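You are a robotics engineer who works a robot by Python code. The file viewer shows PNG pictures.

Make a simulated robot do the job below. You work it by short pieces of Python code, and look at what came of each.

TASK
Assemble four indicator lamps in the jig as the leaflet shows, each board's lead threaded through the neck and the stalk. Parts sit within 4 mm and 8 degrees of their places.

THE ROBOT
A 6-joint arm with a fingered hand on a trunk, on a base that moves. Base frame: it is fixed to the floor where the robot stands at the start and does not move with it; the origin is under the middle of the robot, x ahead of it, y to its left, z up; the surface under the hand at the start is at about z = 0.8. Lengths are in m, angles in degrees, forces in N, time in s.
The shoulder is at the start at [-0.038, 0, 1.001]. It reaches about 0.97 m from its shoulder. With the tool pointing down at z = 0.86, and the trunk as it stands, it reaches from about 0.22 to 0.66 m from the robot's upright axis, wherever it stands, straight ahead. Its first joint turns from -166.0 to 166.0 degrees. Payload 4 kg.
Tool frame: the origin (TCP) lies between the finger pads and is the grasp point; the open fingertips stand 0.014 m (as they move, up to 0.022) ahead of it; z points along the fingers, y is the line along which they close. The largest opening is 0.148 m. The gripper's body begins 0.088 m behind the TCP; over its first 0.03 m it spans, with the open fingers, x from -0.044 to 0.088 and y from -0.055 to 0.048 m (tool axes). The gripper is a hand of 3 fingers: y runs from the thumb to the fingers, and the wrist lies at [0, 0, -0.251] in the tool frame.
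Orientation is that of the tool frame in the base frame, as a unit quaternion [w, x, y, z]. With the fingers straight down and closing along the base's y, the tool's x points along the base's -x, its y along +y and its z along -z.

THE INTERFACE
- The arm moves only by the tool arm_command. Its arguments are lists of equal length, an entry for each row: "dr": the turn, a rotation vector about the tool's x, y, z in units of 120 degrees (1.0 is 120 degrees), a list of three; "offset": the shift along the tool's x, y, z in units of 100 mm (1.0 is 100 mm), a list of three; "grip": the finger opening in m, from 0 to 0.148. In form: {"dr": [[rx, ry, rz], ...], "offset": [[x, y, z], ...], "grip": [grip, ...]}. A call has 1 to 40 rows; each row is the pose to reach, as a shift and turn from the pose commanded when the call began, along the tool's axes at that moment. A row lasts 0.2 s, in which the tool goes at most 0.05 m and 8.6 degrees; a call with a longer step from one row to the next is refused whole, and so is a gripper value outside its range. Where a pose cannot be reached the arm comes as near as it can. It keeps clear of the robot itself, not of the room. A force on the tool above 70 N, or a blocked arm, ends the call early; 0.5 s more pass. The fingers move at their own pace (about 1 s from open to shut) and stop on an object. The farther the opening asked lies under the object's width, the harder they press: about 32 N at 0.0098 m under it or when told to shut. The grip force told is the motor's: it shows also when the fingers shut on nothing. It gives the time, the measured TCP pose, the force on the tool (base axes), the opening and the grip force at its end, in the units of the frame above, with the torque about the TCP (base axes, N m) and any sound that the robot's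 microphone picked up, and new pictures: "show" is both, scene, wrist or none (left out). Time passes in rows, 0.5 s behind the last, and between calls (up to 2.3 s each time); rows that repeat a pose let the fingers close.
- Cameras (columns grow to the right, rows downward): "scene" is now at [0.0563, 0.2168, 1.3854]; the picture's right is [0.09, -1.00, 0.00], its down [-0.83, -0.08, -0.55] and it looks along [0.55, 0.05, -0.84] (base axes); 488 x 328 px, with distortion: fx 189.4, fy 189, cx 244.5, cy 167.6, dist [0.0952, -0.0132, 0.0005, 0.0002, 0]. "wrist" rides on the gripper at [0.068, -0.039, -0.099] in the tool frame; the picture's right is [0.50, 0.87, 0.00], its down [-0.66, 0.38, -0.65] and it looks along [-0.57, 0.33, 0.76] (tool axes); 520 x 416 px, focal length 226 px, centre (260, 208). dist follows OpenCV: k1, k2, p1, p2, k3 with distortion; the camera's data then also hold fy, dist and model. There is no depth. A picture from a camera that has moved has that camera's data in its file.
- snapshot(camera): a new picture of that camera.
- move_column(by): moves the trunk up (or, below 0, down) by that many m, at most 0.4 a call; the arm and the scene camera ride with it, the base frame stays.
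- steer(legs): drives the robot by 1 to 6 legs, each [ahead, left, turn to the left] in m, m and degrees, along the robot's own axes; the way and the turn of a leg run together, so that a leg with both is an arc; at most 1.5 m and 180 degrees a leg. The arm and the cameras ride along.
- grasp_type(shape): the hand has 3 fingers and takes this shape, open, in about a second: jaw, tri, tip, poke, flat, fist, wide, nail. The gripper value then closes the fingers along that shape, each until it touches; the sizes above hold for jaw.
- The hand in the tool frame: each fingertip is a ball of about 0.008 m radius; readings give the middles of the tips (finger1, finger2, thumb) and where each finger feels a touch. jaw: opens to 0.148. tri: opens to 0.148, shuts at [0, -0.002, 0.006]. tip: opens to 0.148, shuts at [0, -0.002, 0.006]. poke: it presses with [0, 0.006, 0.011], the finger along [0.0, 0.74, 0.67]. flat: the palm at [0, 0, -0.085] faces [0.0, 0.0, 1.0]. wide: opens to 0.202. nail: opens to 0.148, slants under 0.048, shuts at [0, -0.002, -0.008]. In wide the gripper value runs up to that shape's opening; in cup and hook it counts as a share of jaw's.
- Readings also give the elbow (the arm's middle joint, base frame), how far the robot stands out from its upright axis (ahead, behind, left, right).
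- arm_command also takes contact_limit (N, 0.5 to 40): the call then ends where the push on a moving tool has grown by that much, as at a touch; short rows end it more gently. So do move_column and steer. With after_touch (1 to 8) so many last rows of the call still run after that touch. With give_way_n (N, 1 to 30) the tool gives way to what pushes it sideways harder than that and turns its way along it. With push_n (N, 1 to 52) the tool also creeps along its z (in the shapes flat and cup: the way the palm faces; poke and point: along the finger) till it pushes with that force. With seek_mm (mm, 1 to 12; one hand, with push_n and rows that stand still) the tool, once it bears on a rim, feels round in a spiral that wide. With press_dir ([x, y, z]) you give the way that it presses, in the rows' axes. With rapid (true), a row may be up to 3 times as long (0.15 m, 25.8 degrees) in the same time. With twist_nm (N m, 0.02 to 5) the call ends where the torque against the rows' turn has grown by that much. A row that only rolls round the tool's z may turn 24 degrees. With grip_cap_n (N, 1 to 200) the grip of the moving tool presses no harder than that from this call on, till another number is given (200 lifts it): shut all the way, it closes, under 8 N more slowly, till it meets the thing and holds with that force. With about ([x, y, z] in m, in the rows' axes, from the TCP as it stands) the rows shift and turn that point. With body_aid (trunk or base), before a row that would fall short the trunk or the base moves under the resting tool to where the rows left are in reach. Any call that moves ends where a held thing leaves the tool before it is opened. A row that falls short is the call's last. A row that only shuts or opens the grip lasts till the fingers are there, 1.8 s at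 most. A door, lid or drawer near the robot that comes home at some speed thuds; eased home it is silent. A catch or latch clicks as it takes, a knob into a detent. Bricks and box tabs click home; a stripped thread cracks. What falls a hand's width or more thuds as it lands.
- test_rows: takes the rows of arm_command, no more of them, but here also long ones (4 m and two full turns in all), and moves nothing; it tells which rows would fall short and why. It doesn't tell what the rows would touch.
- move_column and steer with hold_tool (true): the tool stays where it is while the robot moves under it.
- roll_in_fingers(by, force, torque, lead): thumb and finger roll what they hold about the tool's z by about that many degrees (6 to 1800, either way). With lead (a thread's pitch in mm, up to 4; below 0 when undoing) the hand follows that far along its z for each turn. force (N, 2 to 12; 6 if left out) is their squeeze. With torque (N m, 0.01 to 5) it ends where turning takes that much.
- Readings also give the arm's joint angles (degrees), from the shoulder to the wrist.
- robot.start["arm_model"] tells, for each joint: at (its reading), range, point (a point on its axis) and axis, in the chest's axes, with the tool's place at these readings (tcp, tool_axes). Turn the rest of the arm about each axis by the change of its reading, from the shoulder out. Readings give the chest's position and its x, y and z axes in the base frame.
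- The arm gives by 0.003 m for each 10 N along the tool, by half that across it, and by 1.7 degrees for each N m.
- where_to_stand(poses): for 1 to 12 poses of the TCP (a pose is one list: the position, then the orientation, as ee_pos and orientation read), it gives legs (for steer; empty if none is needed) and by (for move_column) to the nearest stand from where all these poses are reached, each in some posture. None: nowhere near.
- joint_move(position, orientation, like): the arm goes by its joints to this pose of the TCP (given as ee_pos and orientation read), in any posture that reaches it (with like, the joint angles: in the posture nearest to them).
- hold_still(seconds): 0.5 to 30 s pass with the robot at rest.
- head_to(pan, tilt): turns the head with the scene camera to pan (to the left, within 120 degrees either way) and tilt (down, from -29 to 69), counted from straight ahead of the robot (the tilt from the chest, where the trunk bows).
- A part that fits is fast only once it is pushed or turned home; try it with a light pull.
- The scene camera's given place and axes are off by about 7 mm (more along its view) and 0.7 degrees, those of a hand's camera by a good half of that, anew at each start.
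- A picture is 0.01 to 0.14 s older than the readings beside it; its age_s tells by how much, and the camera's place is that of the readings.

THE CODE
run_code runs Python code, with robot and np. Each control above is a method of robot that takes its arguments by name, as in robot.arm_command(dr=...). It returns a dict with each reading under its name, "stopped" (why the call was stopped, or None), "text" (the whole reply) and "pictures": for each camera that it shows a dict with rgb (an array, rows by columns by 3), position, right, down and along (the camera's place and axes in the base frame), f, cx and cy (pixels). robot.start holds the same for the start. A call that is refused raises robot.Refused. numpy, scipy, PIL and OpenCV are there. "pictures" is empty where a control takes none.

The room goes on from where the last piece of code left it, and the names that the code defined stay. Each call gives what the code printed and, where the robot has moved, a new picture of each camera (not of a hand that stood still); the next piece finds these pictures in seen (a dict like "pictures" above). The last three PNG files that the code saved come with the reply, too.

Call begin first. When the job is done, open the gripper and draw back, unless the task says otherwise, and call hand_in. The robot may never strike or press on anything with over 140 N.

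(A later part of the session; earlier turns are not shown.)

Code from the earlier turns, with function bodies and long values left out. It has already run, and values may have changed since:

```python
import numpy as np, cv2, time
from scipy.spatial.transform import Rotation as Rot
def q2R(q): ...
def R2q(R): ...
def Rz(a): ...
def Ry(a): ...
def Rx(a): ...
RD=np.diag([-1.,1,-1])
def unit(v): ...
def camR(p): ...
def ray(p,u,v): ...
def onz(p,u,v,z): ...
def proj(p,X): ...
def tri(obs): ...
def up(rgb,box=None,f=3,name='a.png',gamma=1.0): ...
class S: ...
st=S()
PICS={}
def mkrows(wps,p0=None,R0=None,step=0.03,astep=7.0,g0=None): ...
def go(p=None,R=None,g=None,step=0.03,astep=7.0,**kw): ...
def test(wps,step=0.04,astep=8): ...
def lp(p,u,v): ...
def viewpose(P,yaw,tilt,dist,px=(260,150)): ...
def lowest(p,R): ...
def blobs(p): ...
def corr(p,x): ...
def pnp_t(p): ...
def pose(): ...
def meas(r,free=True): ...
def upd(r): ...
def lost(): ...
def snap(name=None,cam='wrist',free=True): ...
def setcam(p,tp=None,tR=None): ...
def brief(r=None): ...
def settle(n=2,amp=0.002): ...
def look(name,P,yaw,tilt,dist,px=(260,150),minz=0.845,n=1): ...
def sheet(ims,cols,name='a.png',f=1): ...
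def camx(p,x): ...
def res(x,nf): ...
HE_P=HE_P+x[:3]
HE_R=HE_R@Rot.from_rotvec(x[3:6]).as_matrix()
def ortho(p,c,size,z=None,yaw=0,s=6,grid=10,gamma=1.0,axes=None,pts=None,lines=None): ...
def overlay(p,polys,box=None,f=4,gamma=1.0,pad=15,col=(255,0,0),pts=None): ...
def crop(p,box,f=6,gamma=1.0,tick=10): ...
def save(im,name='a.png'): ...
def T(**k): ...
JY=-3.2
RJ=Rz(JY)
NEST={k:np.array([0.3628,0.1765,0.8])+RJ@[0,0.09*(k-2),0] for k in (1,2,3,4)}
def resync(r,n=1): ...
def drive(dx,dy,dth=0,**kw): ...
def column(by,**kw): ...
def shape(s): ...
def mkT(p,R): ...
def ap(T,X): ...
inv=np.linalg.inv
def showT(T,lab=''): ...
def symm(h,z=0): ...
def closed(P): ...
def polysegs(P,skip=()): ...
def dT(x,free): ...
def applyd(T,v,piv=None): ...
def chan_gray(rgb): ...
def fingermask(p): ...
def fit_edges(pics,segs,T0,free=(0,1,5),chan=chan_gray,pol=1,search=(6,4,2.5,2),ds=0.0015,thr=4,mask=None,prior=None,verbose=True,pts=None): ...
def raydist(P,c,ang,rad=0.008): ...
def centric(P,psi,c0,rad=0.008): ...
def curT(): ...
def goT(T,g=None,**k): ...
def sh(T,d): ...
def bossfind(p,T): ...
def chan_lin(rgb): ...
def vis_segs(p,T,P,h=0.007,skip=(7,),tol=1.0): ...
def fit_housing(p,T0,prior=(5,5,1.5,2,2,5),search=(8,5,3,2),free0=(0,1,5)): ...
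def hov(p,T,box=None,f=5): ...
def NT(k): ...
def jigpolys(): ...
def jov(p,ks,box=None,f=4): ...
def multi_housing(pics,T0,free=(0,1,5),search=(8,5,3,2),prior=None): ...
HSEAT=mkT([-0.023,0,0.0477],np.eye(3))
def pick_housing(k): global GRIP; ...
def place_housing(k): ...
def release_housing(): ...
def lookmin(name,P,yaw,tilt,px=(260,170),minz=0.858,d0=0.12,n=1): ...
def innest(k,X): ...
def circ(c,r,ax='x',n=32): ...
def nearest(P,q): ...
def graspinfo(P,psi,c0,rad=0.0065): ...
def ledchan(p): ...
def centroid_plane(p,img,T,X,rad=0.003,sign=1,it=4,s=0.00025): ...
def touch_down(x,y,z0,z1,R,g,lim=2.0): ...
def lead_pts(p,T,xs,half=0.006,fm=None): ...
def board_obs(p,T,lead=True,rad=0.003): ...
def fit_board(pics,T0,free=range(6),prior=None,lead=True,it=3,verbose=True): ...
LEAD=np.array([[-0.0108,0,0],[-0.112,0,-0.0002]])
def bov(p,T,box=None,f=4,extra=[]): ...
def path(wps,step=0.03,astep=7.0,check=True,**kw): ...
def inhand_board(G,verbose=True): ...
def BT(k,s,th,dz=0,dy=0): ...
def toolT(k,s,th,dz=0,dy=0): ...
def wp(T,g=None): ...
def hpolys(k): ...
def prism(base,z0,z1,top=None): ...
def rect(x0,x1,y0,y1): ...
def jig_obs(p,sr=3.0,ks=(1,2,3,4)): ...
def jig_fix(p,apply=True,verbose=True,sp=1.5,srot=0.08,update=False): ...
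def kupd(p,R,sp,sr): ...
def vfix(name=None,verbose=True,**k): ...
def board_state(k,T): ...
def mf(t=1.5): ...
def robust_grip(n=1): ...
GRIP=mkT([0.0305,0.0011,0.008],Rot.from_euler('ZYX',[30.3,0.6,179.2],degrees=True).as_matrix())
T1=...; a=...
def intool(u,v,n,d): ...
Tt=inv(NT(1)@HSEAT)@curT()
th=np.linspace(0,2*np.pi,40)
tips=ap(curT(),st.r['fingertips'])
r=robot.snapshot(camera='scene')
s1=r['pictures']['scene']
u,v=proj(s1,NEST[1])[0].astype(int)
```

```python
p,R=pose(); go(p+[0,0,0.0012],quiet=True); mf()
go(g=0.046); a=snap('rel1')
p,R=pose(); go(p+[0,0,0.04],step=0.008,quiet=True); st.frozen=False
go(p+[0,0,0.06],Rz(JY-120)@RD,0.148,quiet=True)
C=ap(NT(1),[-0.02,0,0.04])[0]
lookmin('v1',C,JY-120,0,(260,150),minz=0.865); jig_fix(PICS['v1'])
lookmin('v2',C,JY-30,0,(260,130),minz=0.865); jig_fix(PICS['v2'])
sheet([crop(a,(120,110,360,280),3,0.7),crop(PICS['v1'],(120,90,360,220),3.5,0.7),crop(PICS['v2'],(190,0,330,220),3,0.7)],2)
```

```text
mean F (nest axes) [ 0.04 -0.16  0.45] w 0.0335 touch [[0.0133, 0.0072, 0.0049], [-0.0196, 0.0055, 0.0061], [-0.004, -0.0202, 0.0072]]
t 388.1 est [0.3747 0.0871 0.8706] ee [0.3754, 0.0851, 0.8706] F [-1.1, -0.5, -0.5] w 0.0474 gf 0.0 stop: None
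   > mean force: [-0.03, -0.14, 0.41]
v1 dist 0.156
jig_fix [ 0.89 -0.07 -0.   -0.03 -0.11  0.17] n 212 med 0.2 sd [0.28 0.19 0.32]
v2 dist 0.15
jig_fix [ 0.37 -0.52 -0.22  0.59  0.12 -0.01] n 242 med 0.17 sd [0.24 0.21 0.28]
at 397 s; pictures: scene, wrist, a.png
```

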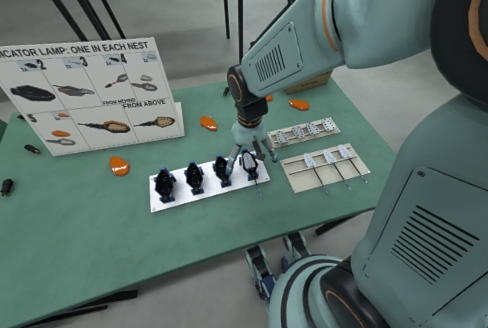

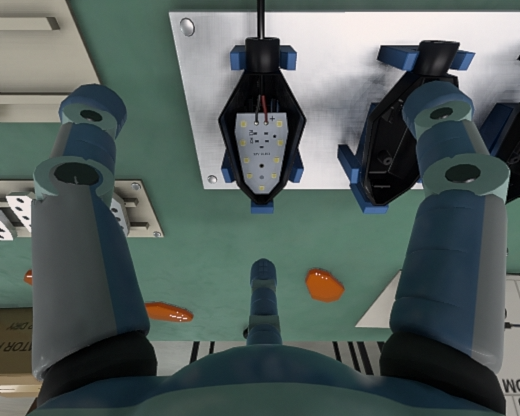

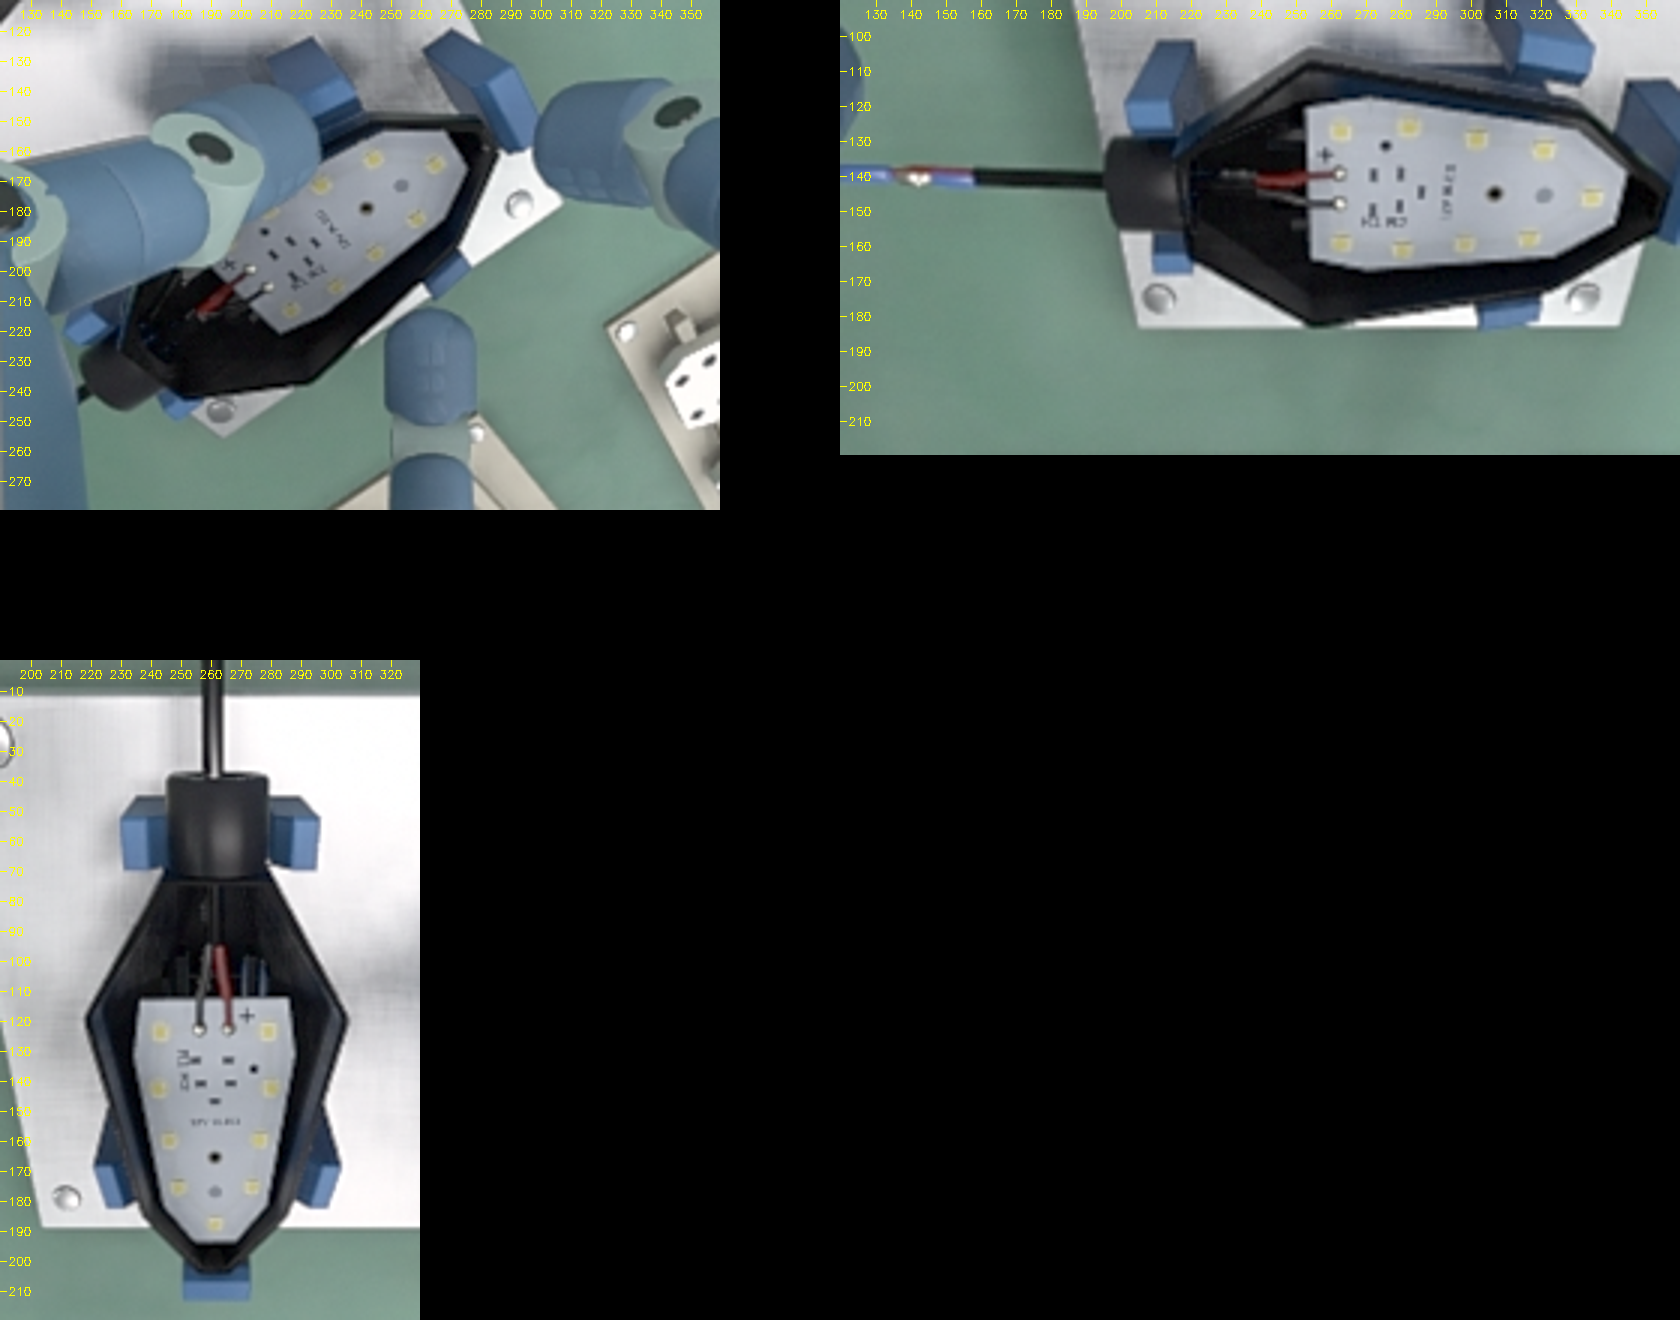

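```python
def HT(k): return NT(k)@HSEAT
Xh,e=tri([(PICS['v1'],306.7,145),(PICS['v2'],261.3,165.5)]); print(ap(inv(HT(1)),Xh)*1e3,e)
R0=RJ@Ry(-6); TB1=fit_board([PICS['v1'],PICS['v2']],mkT(Xh-R0@[0.0237,0,0],R0)); showT(inv(HT(1))@TB1,'board in housing')
go(pose()[0]+[0,0,0.04],quiet=True)
shape('poke'); r=go(g=0.148); print(r['fingertips']); a=snap()
save(crop(a,(0,0,520,416),2,0.8,50))
```

```text
[[33.1286 -0.2571 -5.8691]] [[0.0, 0.0], [0.0, -0.0]]
board fit [ 0.08 -0.29 -0.1   0.35  0.56  0.65] leds [9, 9] lead [8, 5] rms 0.13
board in housing pos [ 9.7 -0.5 -8.4] ypr [ 0.62 -5.42  0.32]
t 399.4 est [0.3607 0.0867 0.922 ] ee [0.3603, 0.0864, 0.9222] F [0.3, -0.6, -0.5] w 0.0 gf 0.1 stop: None
   tips [[0.0143, 0.0076, -0.0292], [-0.0147, 0.0075, -0.0302], [-0.0002, 0.003, 0.0045]]
t 399.8 est [0.3607 0.0867 0.922 ] ee [0.3603, 0.0864, 0.9221] F [-0.7, -0.7, 0.8] w 0.0 gf 0.0 stop: None
   > mean force: [0.04, -0.34, -0.47]
[[0.0163, 0.0086, -0.0322], [-0.0165, 0.0091, -0.0317], [-0.0002, 0.0005, 0.0057]]
at 400 s; pictures: scene, wrist, a.png
```

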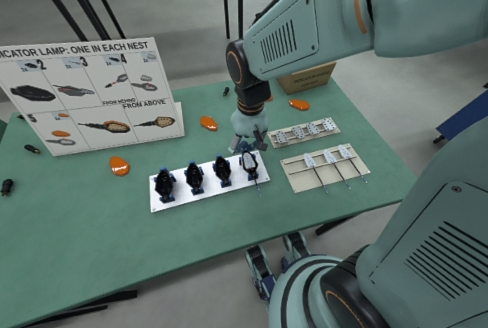

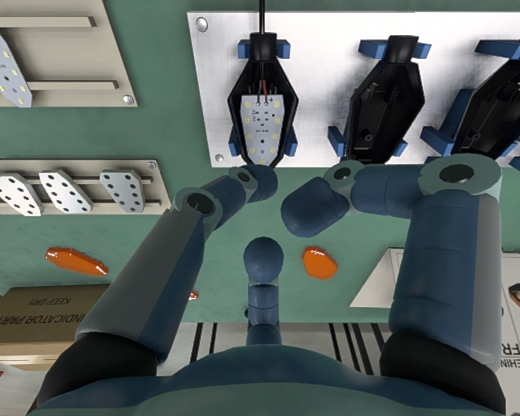

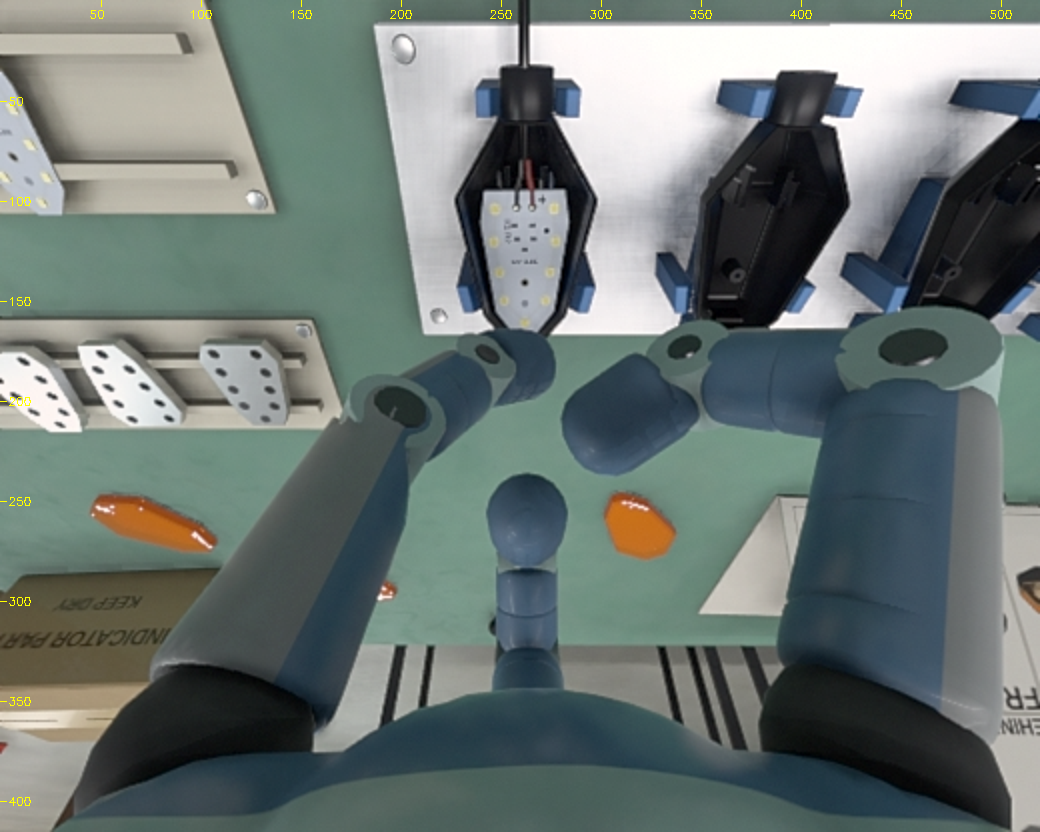

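```python
RP=Rz(JY-90)@RD; PTIP=np.array([0,0.001,0.015])
def poke_at(P,h): return np.array(P)+[0,0,h]-RP@PTIP
Pc=ap(TB1,[0.018,0,0])[0]
go(poke_at(Pc,0.03),RP,quiet=True); a=vfix(); print(st.r['fingertips'])
go(poke_at(Pc,0.006),step=0.01,quiet=True); a=vfix()
r=go(poke_at(Pc,-0.004),step=0.001,contact_limit=2); mf()
a=vfix(); T1=fit_board([a],TB1,prior=(2,2,1,2,2,2)); showT(inv(HT(1))@T1,'board in housing')
p,R=pose()
r=path([(p,None,None,3),(p+RJ@[-0.006,0,0],None,None,8)],push_n=3,press_dir=[0,0,1]); mf()
b=vfix(); T2=fit_board([b],sh(T1,RJ@[-0.005,0,0]),prior=(3,2,1,2,2,2)); showT(inv(HT(1))@T2,'board in housing')
sheet([bov(a,T1,(140,100,380,300),4),bov(b,T2,(140,100,380,300),4)],2)
```

```text
jig_fix [ 0.72  0.18 -0.35  0.    0.    0.14] n 152 med 0.21 sd [0.16 0.2  0.41]
[[0.0163, 0.0086, -0.0322], [-0.0172, 0.0098, -0.0325], [-0.0002, 0.0005, 0.0057]]
jig_fix [ 0.42  0.25  0.42 -0.01  0.02  0.07] n 163 med 0.24 sd [0.13 0.14 0.31]
t 404.7 est [0.3619 0.0862 0.8593] ee [0.3619, 0.0862, 0.8595] F [-0.2, 0.1, 1.8] w 0.0 gf 0.0 stop: stopped in row 6: the force on the tool changed by as much as was asked; the commanded pose now lies on the row's line, as far along as the tool got
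   > touch: [-, -, [-0.0016, 0.0016, 0.0152]]
   > stopped in row 6: the force on the tool changed by as much as was asked; the commanded pose now lies on the row's line, as far along as the tool got
   mean F (nest axes) [0.06 0.1  1.05] w 0.0 touch [None, None, [-0.0003, 0.0003, 0.0152]]
jig_fix [-0.44  0.03 -0.18 -0.01  0.01  0.06] n 158 med 0.23 sd [0.12 0.14 0.3 ]
board fit [-0.36  0.29  0.39 -0.15 -0.69  0.38] leds [5] lead [8] rms 0.08
board in housing pos [ 9.3 -0.3 -8.1] ypr [ 1.01 -6.12  0.19]
t 408.8 est [0.3556 0.0859 0.8588] ee [0.3556, 0.0859, 0.8588] F [1.0, 0.2, 4.2] w 0.0 gf 0.1 stop: None
   > touch: [-, -, [0.0003, 0.001, 0.0154]]
   mean F (nest axes) [0.42 0.07 3.43] w 0.0 touch [None, None, [0.0, 0.0009, 0.0148]]
jig_fix [ 0.4   0.63 -0.41 -0.02  0.02  0.04] n 156 med 0.24 sd [0.13 0.14 0.3 ]
board fit [ 0.03  0.16 -0.02 -0.    0.03  0.05] leds [0] lead [9] rms 0.02
board in housing pos [ 4.3 -0.1 -8.1] ypr [ 1.07 -6.09  0.19]
at 410 s; pictures: scene, wrist, a.png
```

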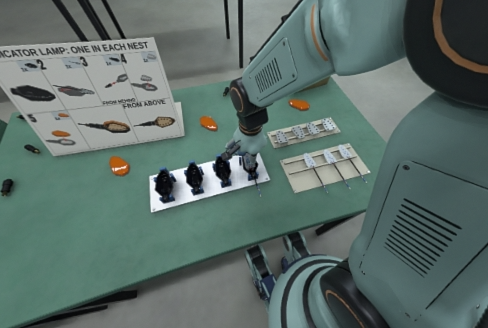

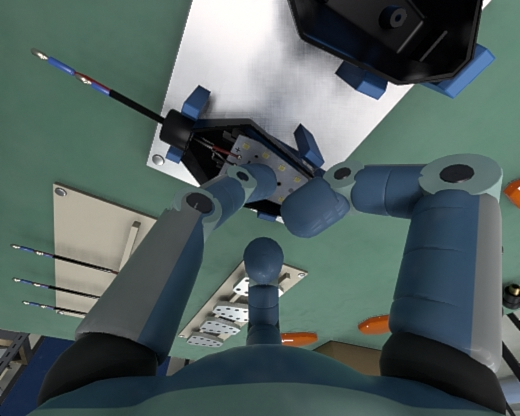

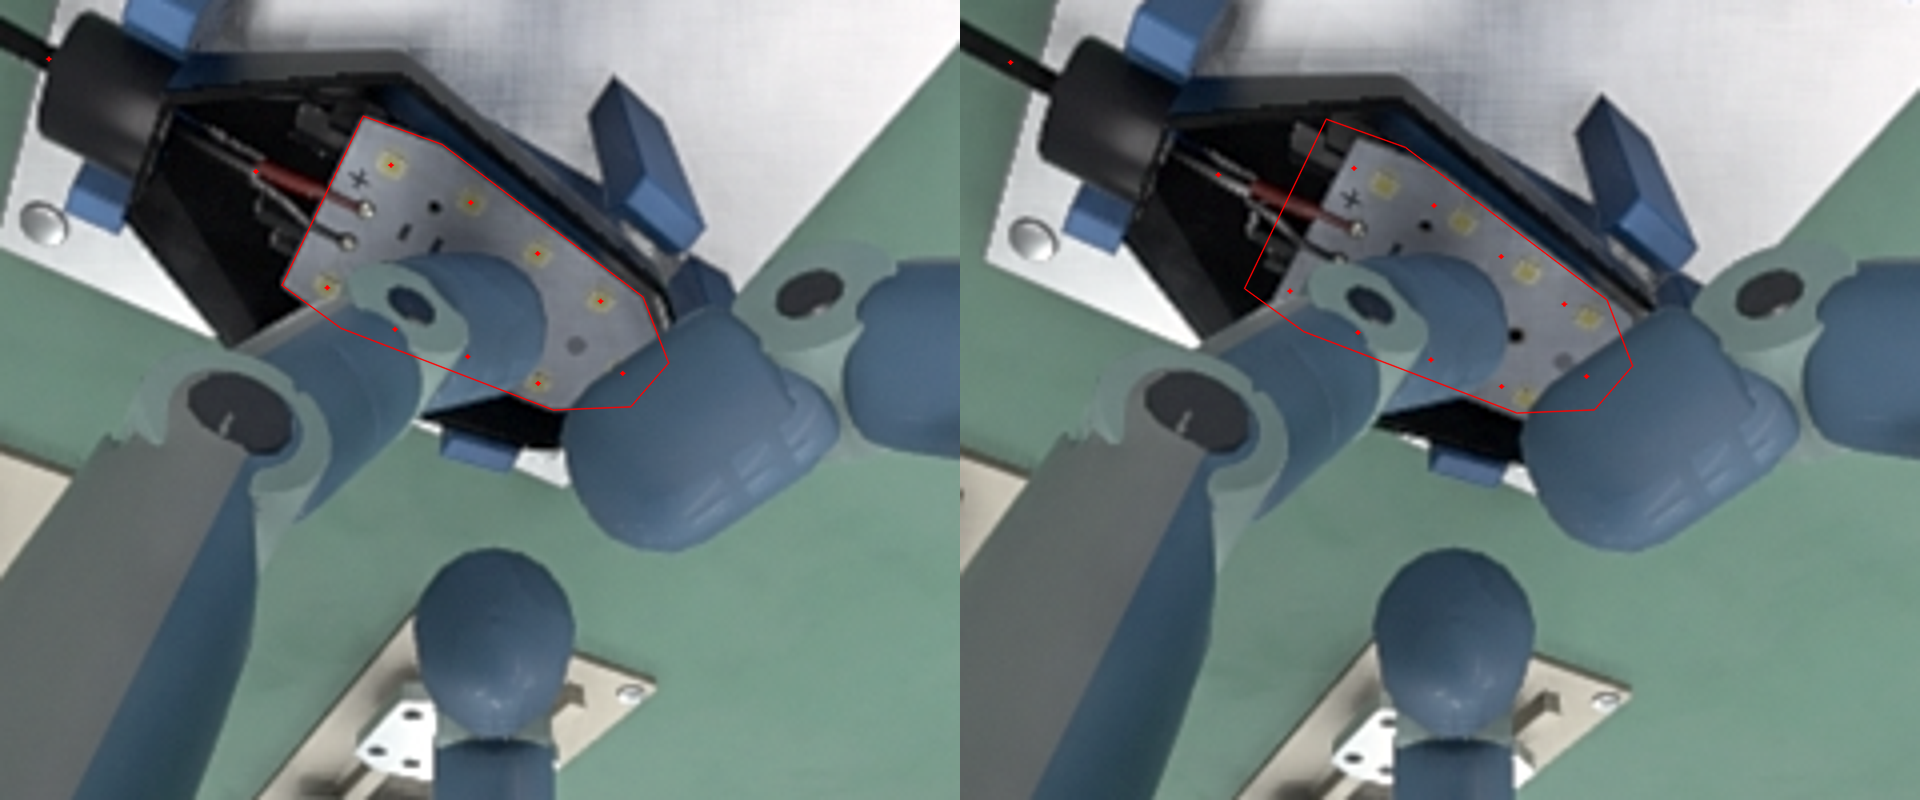

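```python
p,R=pose(); go(p+[0,0,0.015],step=0.005,quiet=True); a=vfix()
TB1=fit_board([a],T1,prior=(2,2,1,2,2,2)); showT(inv(HT(1))@TB1,'board in housing')
go(p+[0,0,0.07],quiet=True); st.frozen=False
shape('jaw')
GL=mkT([-0.094,0.0035,0.0050],RD)
Tg=TB1@GL; showT(Tg)
goT(sh(Tg,[0,0,0.07]),0.024,quiet=True); goT(sh(Tg,[0,0,0.025]),quiet=True); a=vfix()
T1=fit_board([a],TB1,prior=(2,2,1,2,2,2)); showT(inv(HT(1))@T1,'board in housing')
save(bov(a,T1,(150,60,400,320),4)); print(st.r['fingertips'])
```

```text
jig_fix [-0.47 -0.47 -0.95  0.01  0.    0.  ] n 158 med 0.25 sd [0.14 0.16 0.34]
board fit [-0.36  0.02  0.02  0.72  0.58 -0.17] leds [7] lead [8] rms 0.08
board in housing pos [ 8.9 -0.3 -8. ] ypr [ 0.78 -5.51  0.89]
t 412.9 est [0.356  0.0866 0.9284] ee [0.3553, 0.0871, 0.9277] F [0.1, -0.6, 0.0] w 0.1463 gf 0.1 stop: None
   tips [[0.0692, 0.0399, 0.0064], [-0.0701, 0.0407, 0.0054], [0.0002, -0.0795, 0.0074]]
 pos [249.9  94.6 835.7] ypr [177.58   5.51 179.11]
jig_fix [-0.09 -1.2   0.48 -0.01  0.01  0.  ] n 72 med 0.13 sd [0.41 0.37 0.53]
board fit [-0.56 -0.77  0.38 -0.97 -0.65 -0.14] leds [8] lead [0] rms 0.06
board in housing pos [ 8.4 -1.1 -7.7] ypr [ 0.73 -6.2  -0.06]
[[0.0167, 0.0102, 0.0061], [-0.0175, 0.0097, 0.0054], [-0.0001, -0.0207, 0.0048]]
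at 417 s; pictures: scene, wrist, a.png
```

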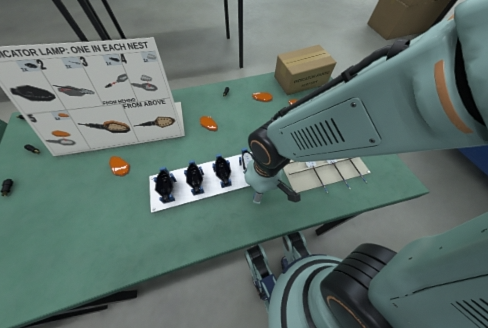

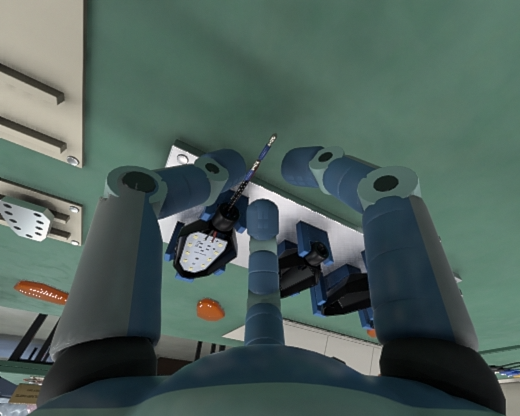

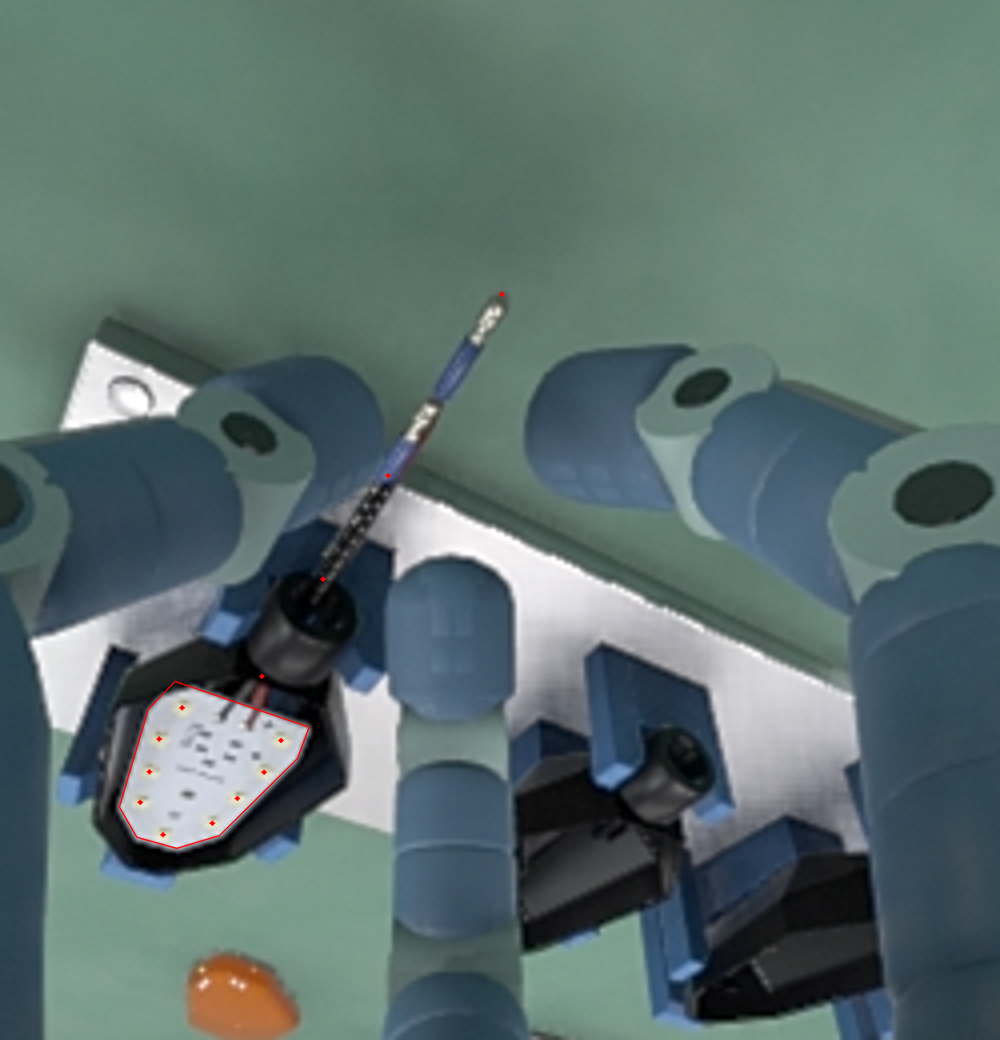

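```python
def avgT(Ts): return mkT(np.mean([T[:3,3] for T in Ts],0),Rot.from_matrix([T[:3,:3] for T in Ts]).mean().as_matrix())
TB1=avgT([TB1,T1]); Tg=TB1@mkT([-0.094,0.003,0.0050],RD)
r=goT(Tg,step=0.005,contact_limit=2.5); a=snap()
r=go(g=0.0,grip_cap_n=4); print(r['fingertips']); b=vfix(); T1=fit_board([b],TB1,prior=(2,2,1,2,2,2)); showT(inv(HT(1))@T1,'board in housing')
p,R=pose(); r=go(p+RJ@[-0.005,0,0],step=0.001,contact_limit=2.5); mf()
c=vfix(); T2=fit_board([c],sh(T1,RJ@[-0.005,0,0]),prior=(2,2,1,2,2,2)); showT(inv(HT(1))@T2,'board in housing')
sheet([bov(a,TB1,(150,120,340,320),3.3),bov(b,T1,(150,120,340,320),3.3),bov(c,T2,(150,120,340,320),3.3)],3)
```

```text
t 418.5 est [0.2496 0.0938 0.8353] ee [0.2502, 0.0952, 0.8343] F [0.2, 0.6, 0.6] w 0.0253 gf 0.1 stop: None
t 419.8 est [0.2496 0.0938 0.8353] ee [0.2503, 0.0952, 0.8344] F [-0.7, 0.1, 0.2] w 0.0024 gf 3.9 stop: None
   > mean force: [-0.15, 0.04, 0.04]
   > touch: [-, -, [0.0003, -0.0052, 0.0025]]
[[0.006, 0.0042, 0.0064], [-0.0066, 0.004, 0.0054], [0.0004, -0.0112, 0.006]]
jig_fix [-1.32 -0.51  0.88 -0.01  0.01  0.02] n 57 med 0.11 sd [0.48 0.27 0.5 ]
board fit [-1.17 -0.46  1.15  1.26  0.    0.67] leds [7] lead [0] rms 0.07
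board in housing pos [ 7.5 -1.2 -6.7] ypr [ 1.29 -5.81  1.68]
t 421.4 est [0.2433 0.0935 0.8361] ee [0.2466, 0.0957, 0.8345] F [0.5, 0.5, -0.2] w 0.0011 gf 3.9 stop: None
   mean F (nest axes) [-0.12 -0.1   0.02] w 0.0011 touch None
jig_fix [ 1.86  0.57  0.77  0.    0.   -0.02] n 66 med 0.15 sd [0.51 0.27 0.52]
board fit [ 4.42 -0.83  0.37 -0.97  2.96 -2.22] leds [4] lead [1] rms 0.26
board in housing pos [ 7.  -1.8 -6.3] ypr [-0.84 -2.9   0.56]
at 423 s; pictures: scene, wrist, a.png
```

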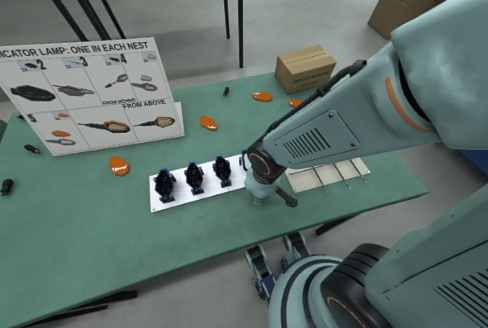

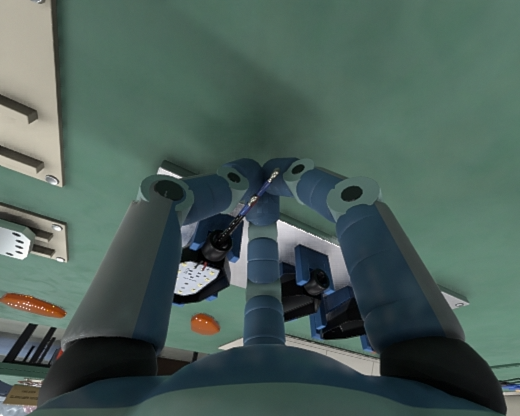

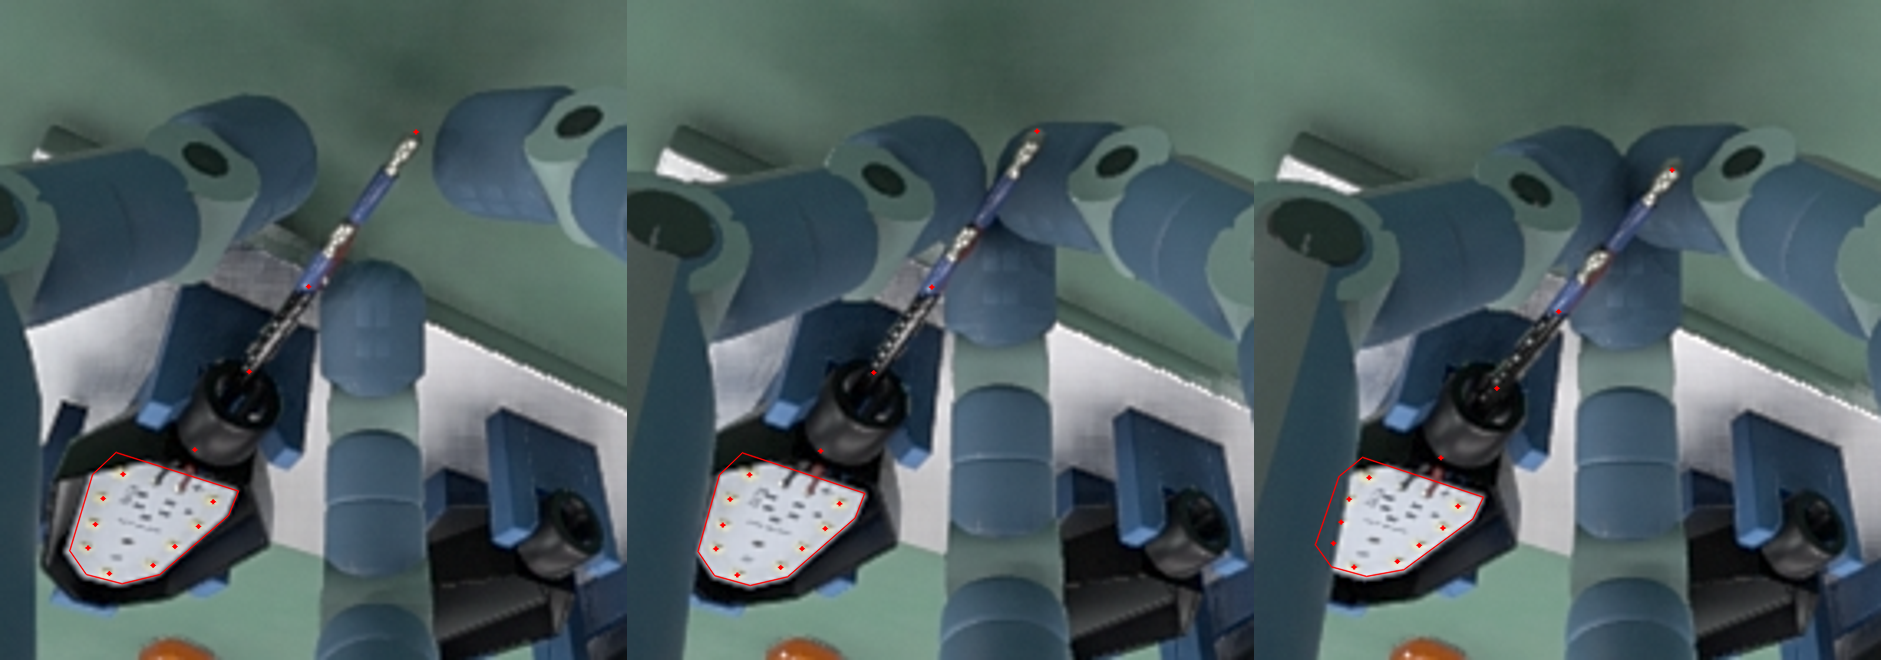

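```python
go(g=0.026,quiet=True); p,R=pose(); go(p+[0,0,0.04],step=0.008,quiet=True); st.frozen=False
go(p+[0,0,0.07],Rz(JY-40)@RD,0.148,quiet=True)
C=ap(NT(1),[-0.055,0,0.035])[0]
lookmin('v1',C,JY-120,0,(260,130),minz=0.865,n=0); jig_fix(PICS['v1'])
lookmin('v2',C,JY+45,0,(260,130),minz=0.865,n=0); jig_fix(PICS['v2'])
T1=fit_board([PICS['v1'],PICS['v2']],TB1); showT(inv(HT(1))@T1,'board in housing')
sheet([bov(PICS[k],T1,None,6) for k in ('v1','v2')],1)
```

```text
v1 dist 0.156
jig_fix [ 1.38 -0.99 -0.84  0.41 -0.07 -0.02] n 201 med 0.16 sd [0.21 0.3  0.42]
v2 dist 0.156
jig_fix [ 0.9   0.02 -0.88  0.18  0.05 -0.01] n 453 med 0.22 sd [0.22 0.27 0.34]
board fit [-2.57 -0.68 -0.46 -0.28  0.33 -0.74] leds [9, 9] lead [10, 10] rms 0.14
board in housing pos [ 6.1 -1.5 -8.3] ypr [ 0.04 -5.54  0.12]
at 435 s; pictures: scene, wrist, a.png
```

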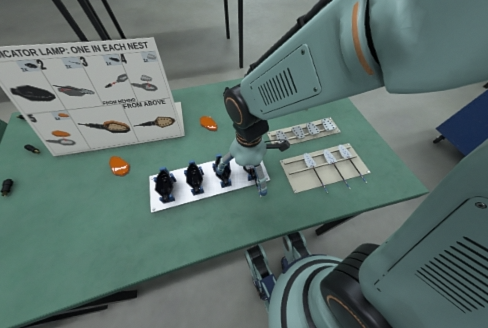

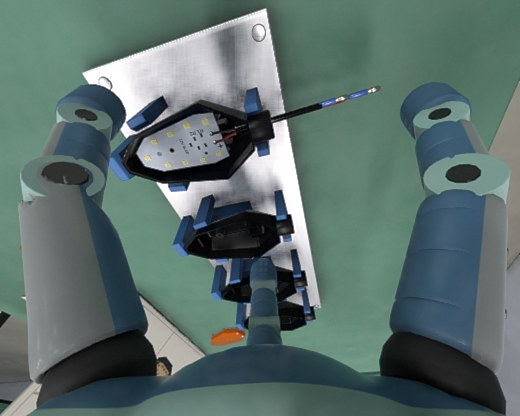

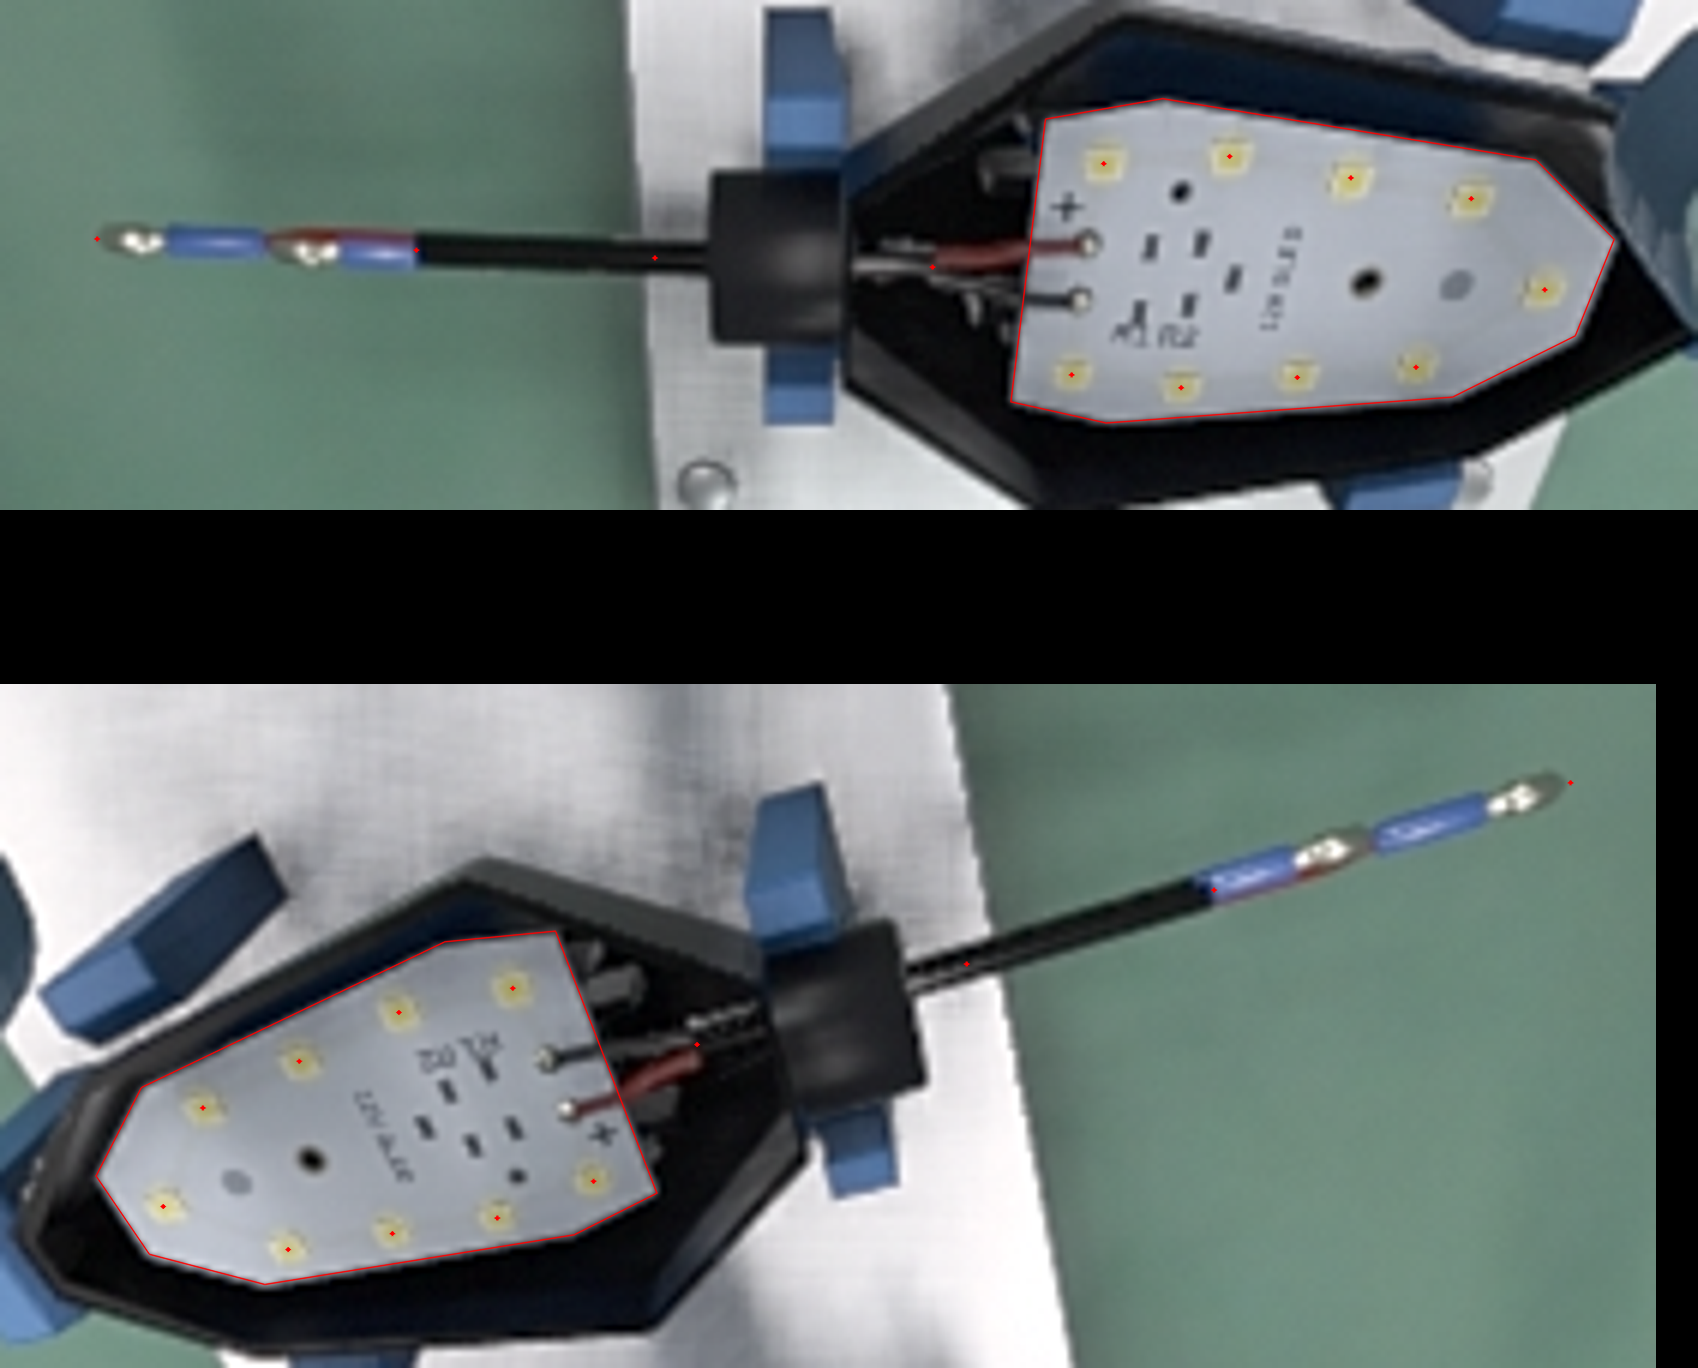

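```python
TB1=T1
Tg=TB1@mkT([-0.094,0.0022,0.0072],RD)
goT(sh(Tg,[0,0,0.07]),0.024,quiet=True); goT(sh(Tg,[0,0,0.02]),quiet=True); snap(); settle(2); a=snap(); v=jig_fix(a,apply=False)
r=goT(Tg,step=0.005,contact_limit=2.5); a=snap()
r=go(g=0.0,grip_cap_n=8); print(r['fingertips']); b=snap()
sheet([bov(a,TB1,(150,120,340,320),4),bov(b,TB1,(150,120,340,320),4)],2)
```

```text
jig_fix [ 0.31 -1.36  1.37 -0.01  0.    0.  ] n 66 med 0.15 sd [0.46 0.37 0.58]
t 441.5 est [0.2469 0.0935 0.8374] ee [0.2473, 0.0938, 0.8373] F [0.0, -0.9, -0.3] w 0.023 gf 0.1 stop: None
t 442.8 est [0.247  0.0936 0.8374] ee [0.2472, 0.0938, 0.8375] F [0.0, 0.1, -0.5] w 0.0036 gf 8.1 stop: None
   > mean force: [0.0, 0.04, 0.19]
   > touch: [[0.0053, -0.0005, 0.0063], [-0.0055, 0.0003, 0.0059], [0.0006, -0.005, 0.0061]]
[[0.0077, 0.0049, 0.0061], [-0.0076, 0.005, 0.0058], [0.0004, -0.0107, 0.0059]]
at 443 s; pictures: scene, wrist, a.png
```

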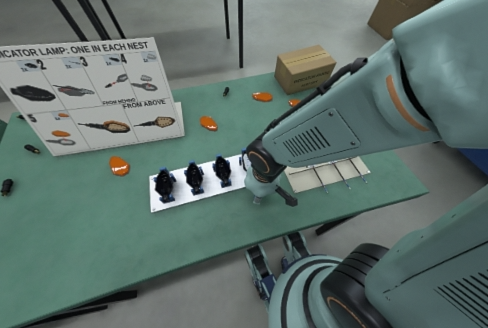

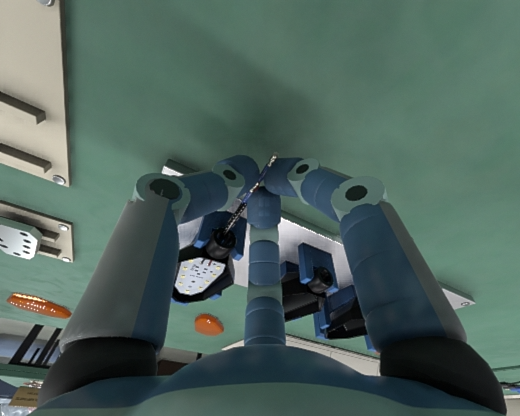

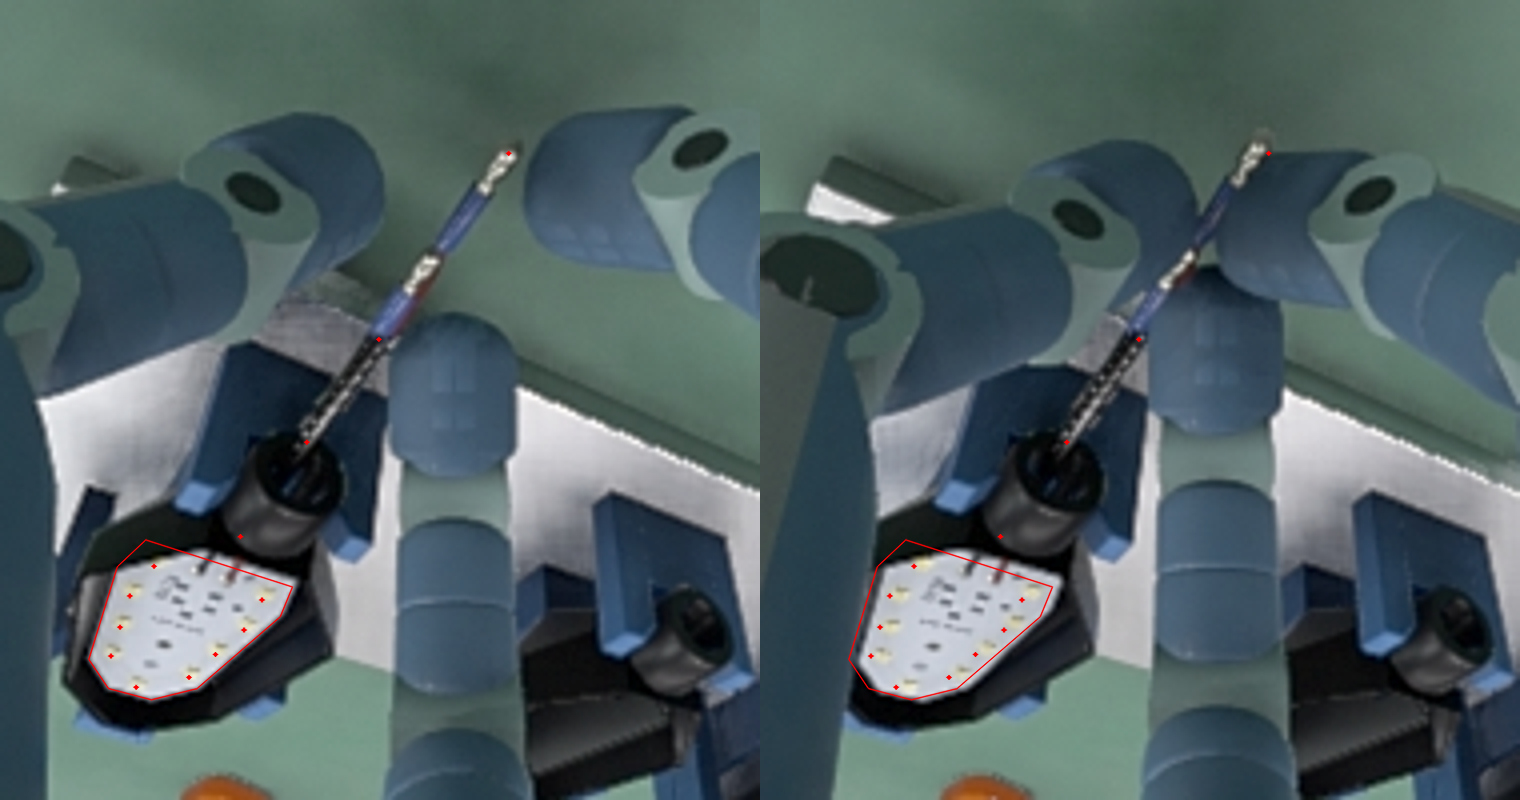

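```python
p,R=pose(); r=go(p+RJ@[-0.006,0.0005,0],step=0.001,contact_limit=2.5); mf(); c=snap()
go(g=0.026,quiet=True); d=snap(); p,R=pose(); go(p+[0,0,0.04],step=0.008,quiet=True); st.frozen=False
def survey(k,T0,names=('v1','v2'),back=True):
    C=ap(NT(k),[-0.055,0,0.035])[0]
    go(np.r_[pose()[0][:2],max(pose()[0][2],0.905)],None,0.148,quiet=True)
    lookmin(names[1],C,JY+35,0,(260,130),minz=0.865,n=0); jig_fix(PICS[names[1]])
    lookmin(names[0],C,JY-120,0,(260,130),minz=0.865,n=0); jig_fix(PICS[names[0]])
    return [PICS[n] for n in names]
P2=survey(1,None)
T1=fit_board(P2,HT(1)@mkT([-0.001,-0.001,-0.010],np.eye(3))); showT(inv(HT(1))@T1,'board in housing')
sheet([bov(p,T1,None,6) for p in P2],1); sheet([crop(x,(150,120,340,320),4) for x in (c,d)],2,'b.png')
```

```text
t 444.6 est [0.2417 0.0945 0.8373] ee [0.2445, 0.0947, 0.837] F [0.5, -1.2, 0.5] w 0.0027 gf 8.1 stop: None
   > touch: [[0.0027, 0.0024, 0.0065], [-0.0039, 0.0021, 0.0063], [-0.0001, -0.0056, 0.0055]]
   mean F (nest axes) [-0.06 -0.01  0.03] w 0.0027 touch [[0.0037, 0.0011, 0.0062], [-0.0041, 0.0023, 0.0056], [-0.0006, -0.0046, 0.0055]]
v2 dist 0.156
jig_fix [ 0.51 -0.79 -0.79  0.16  0.05 -0.  ] n 407 med 0.23 sd [0.23 0.24 0.37]
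v1 dist 0.156
jig_fix [ 1.22 -0.84 -0.05  0.42 -0.03 -0.  ] n 201 med 0.17 sd [0.19 0.31 0.38]
board fit [ 2.68 -0.5   0.15  0.34  0.2   0.61] leds [9, 9] lead [11, 9] rms 0.1
board in housing pos [ 1.7 -1.3 -9.8] ypr [0.61 0.22 0.33]
at 456 s; pictures: scene, wrist, a.png, b.png
```

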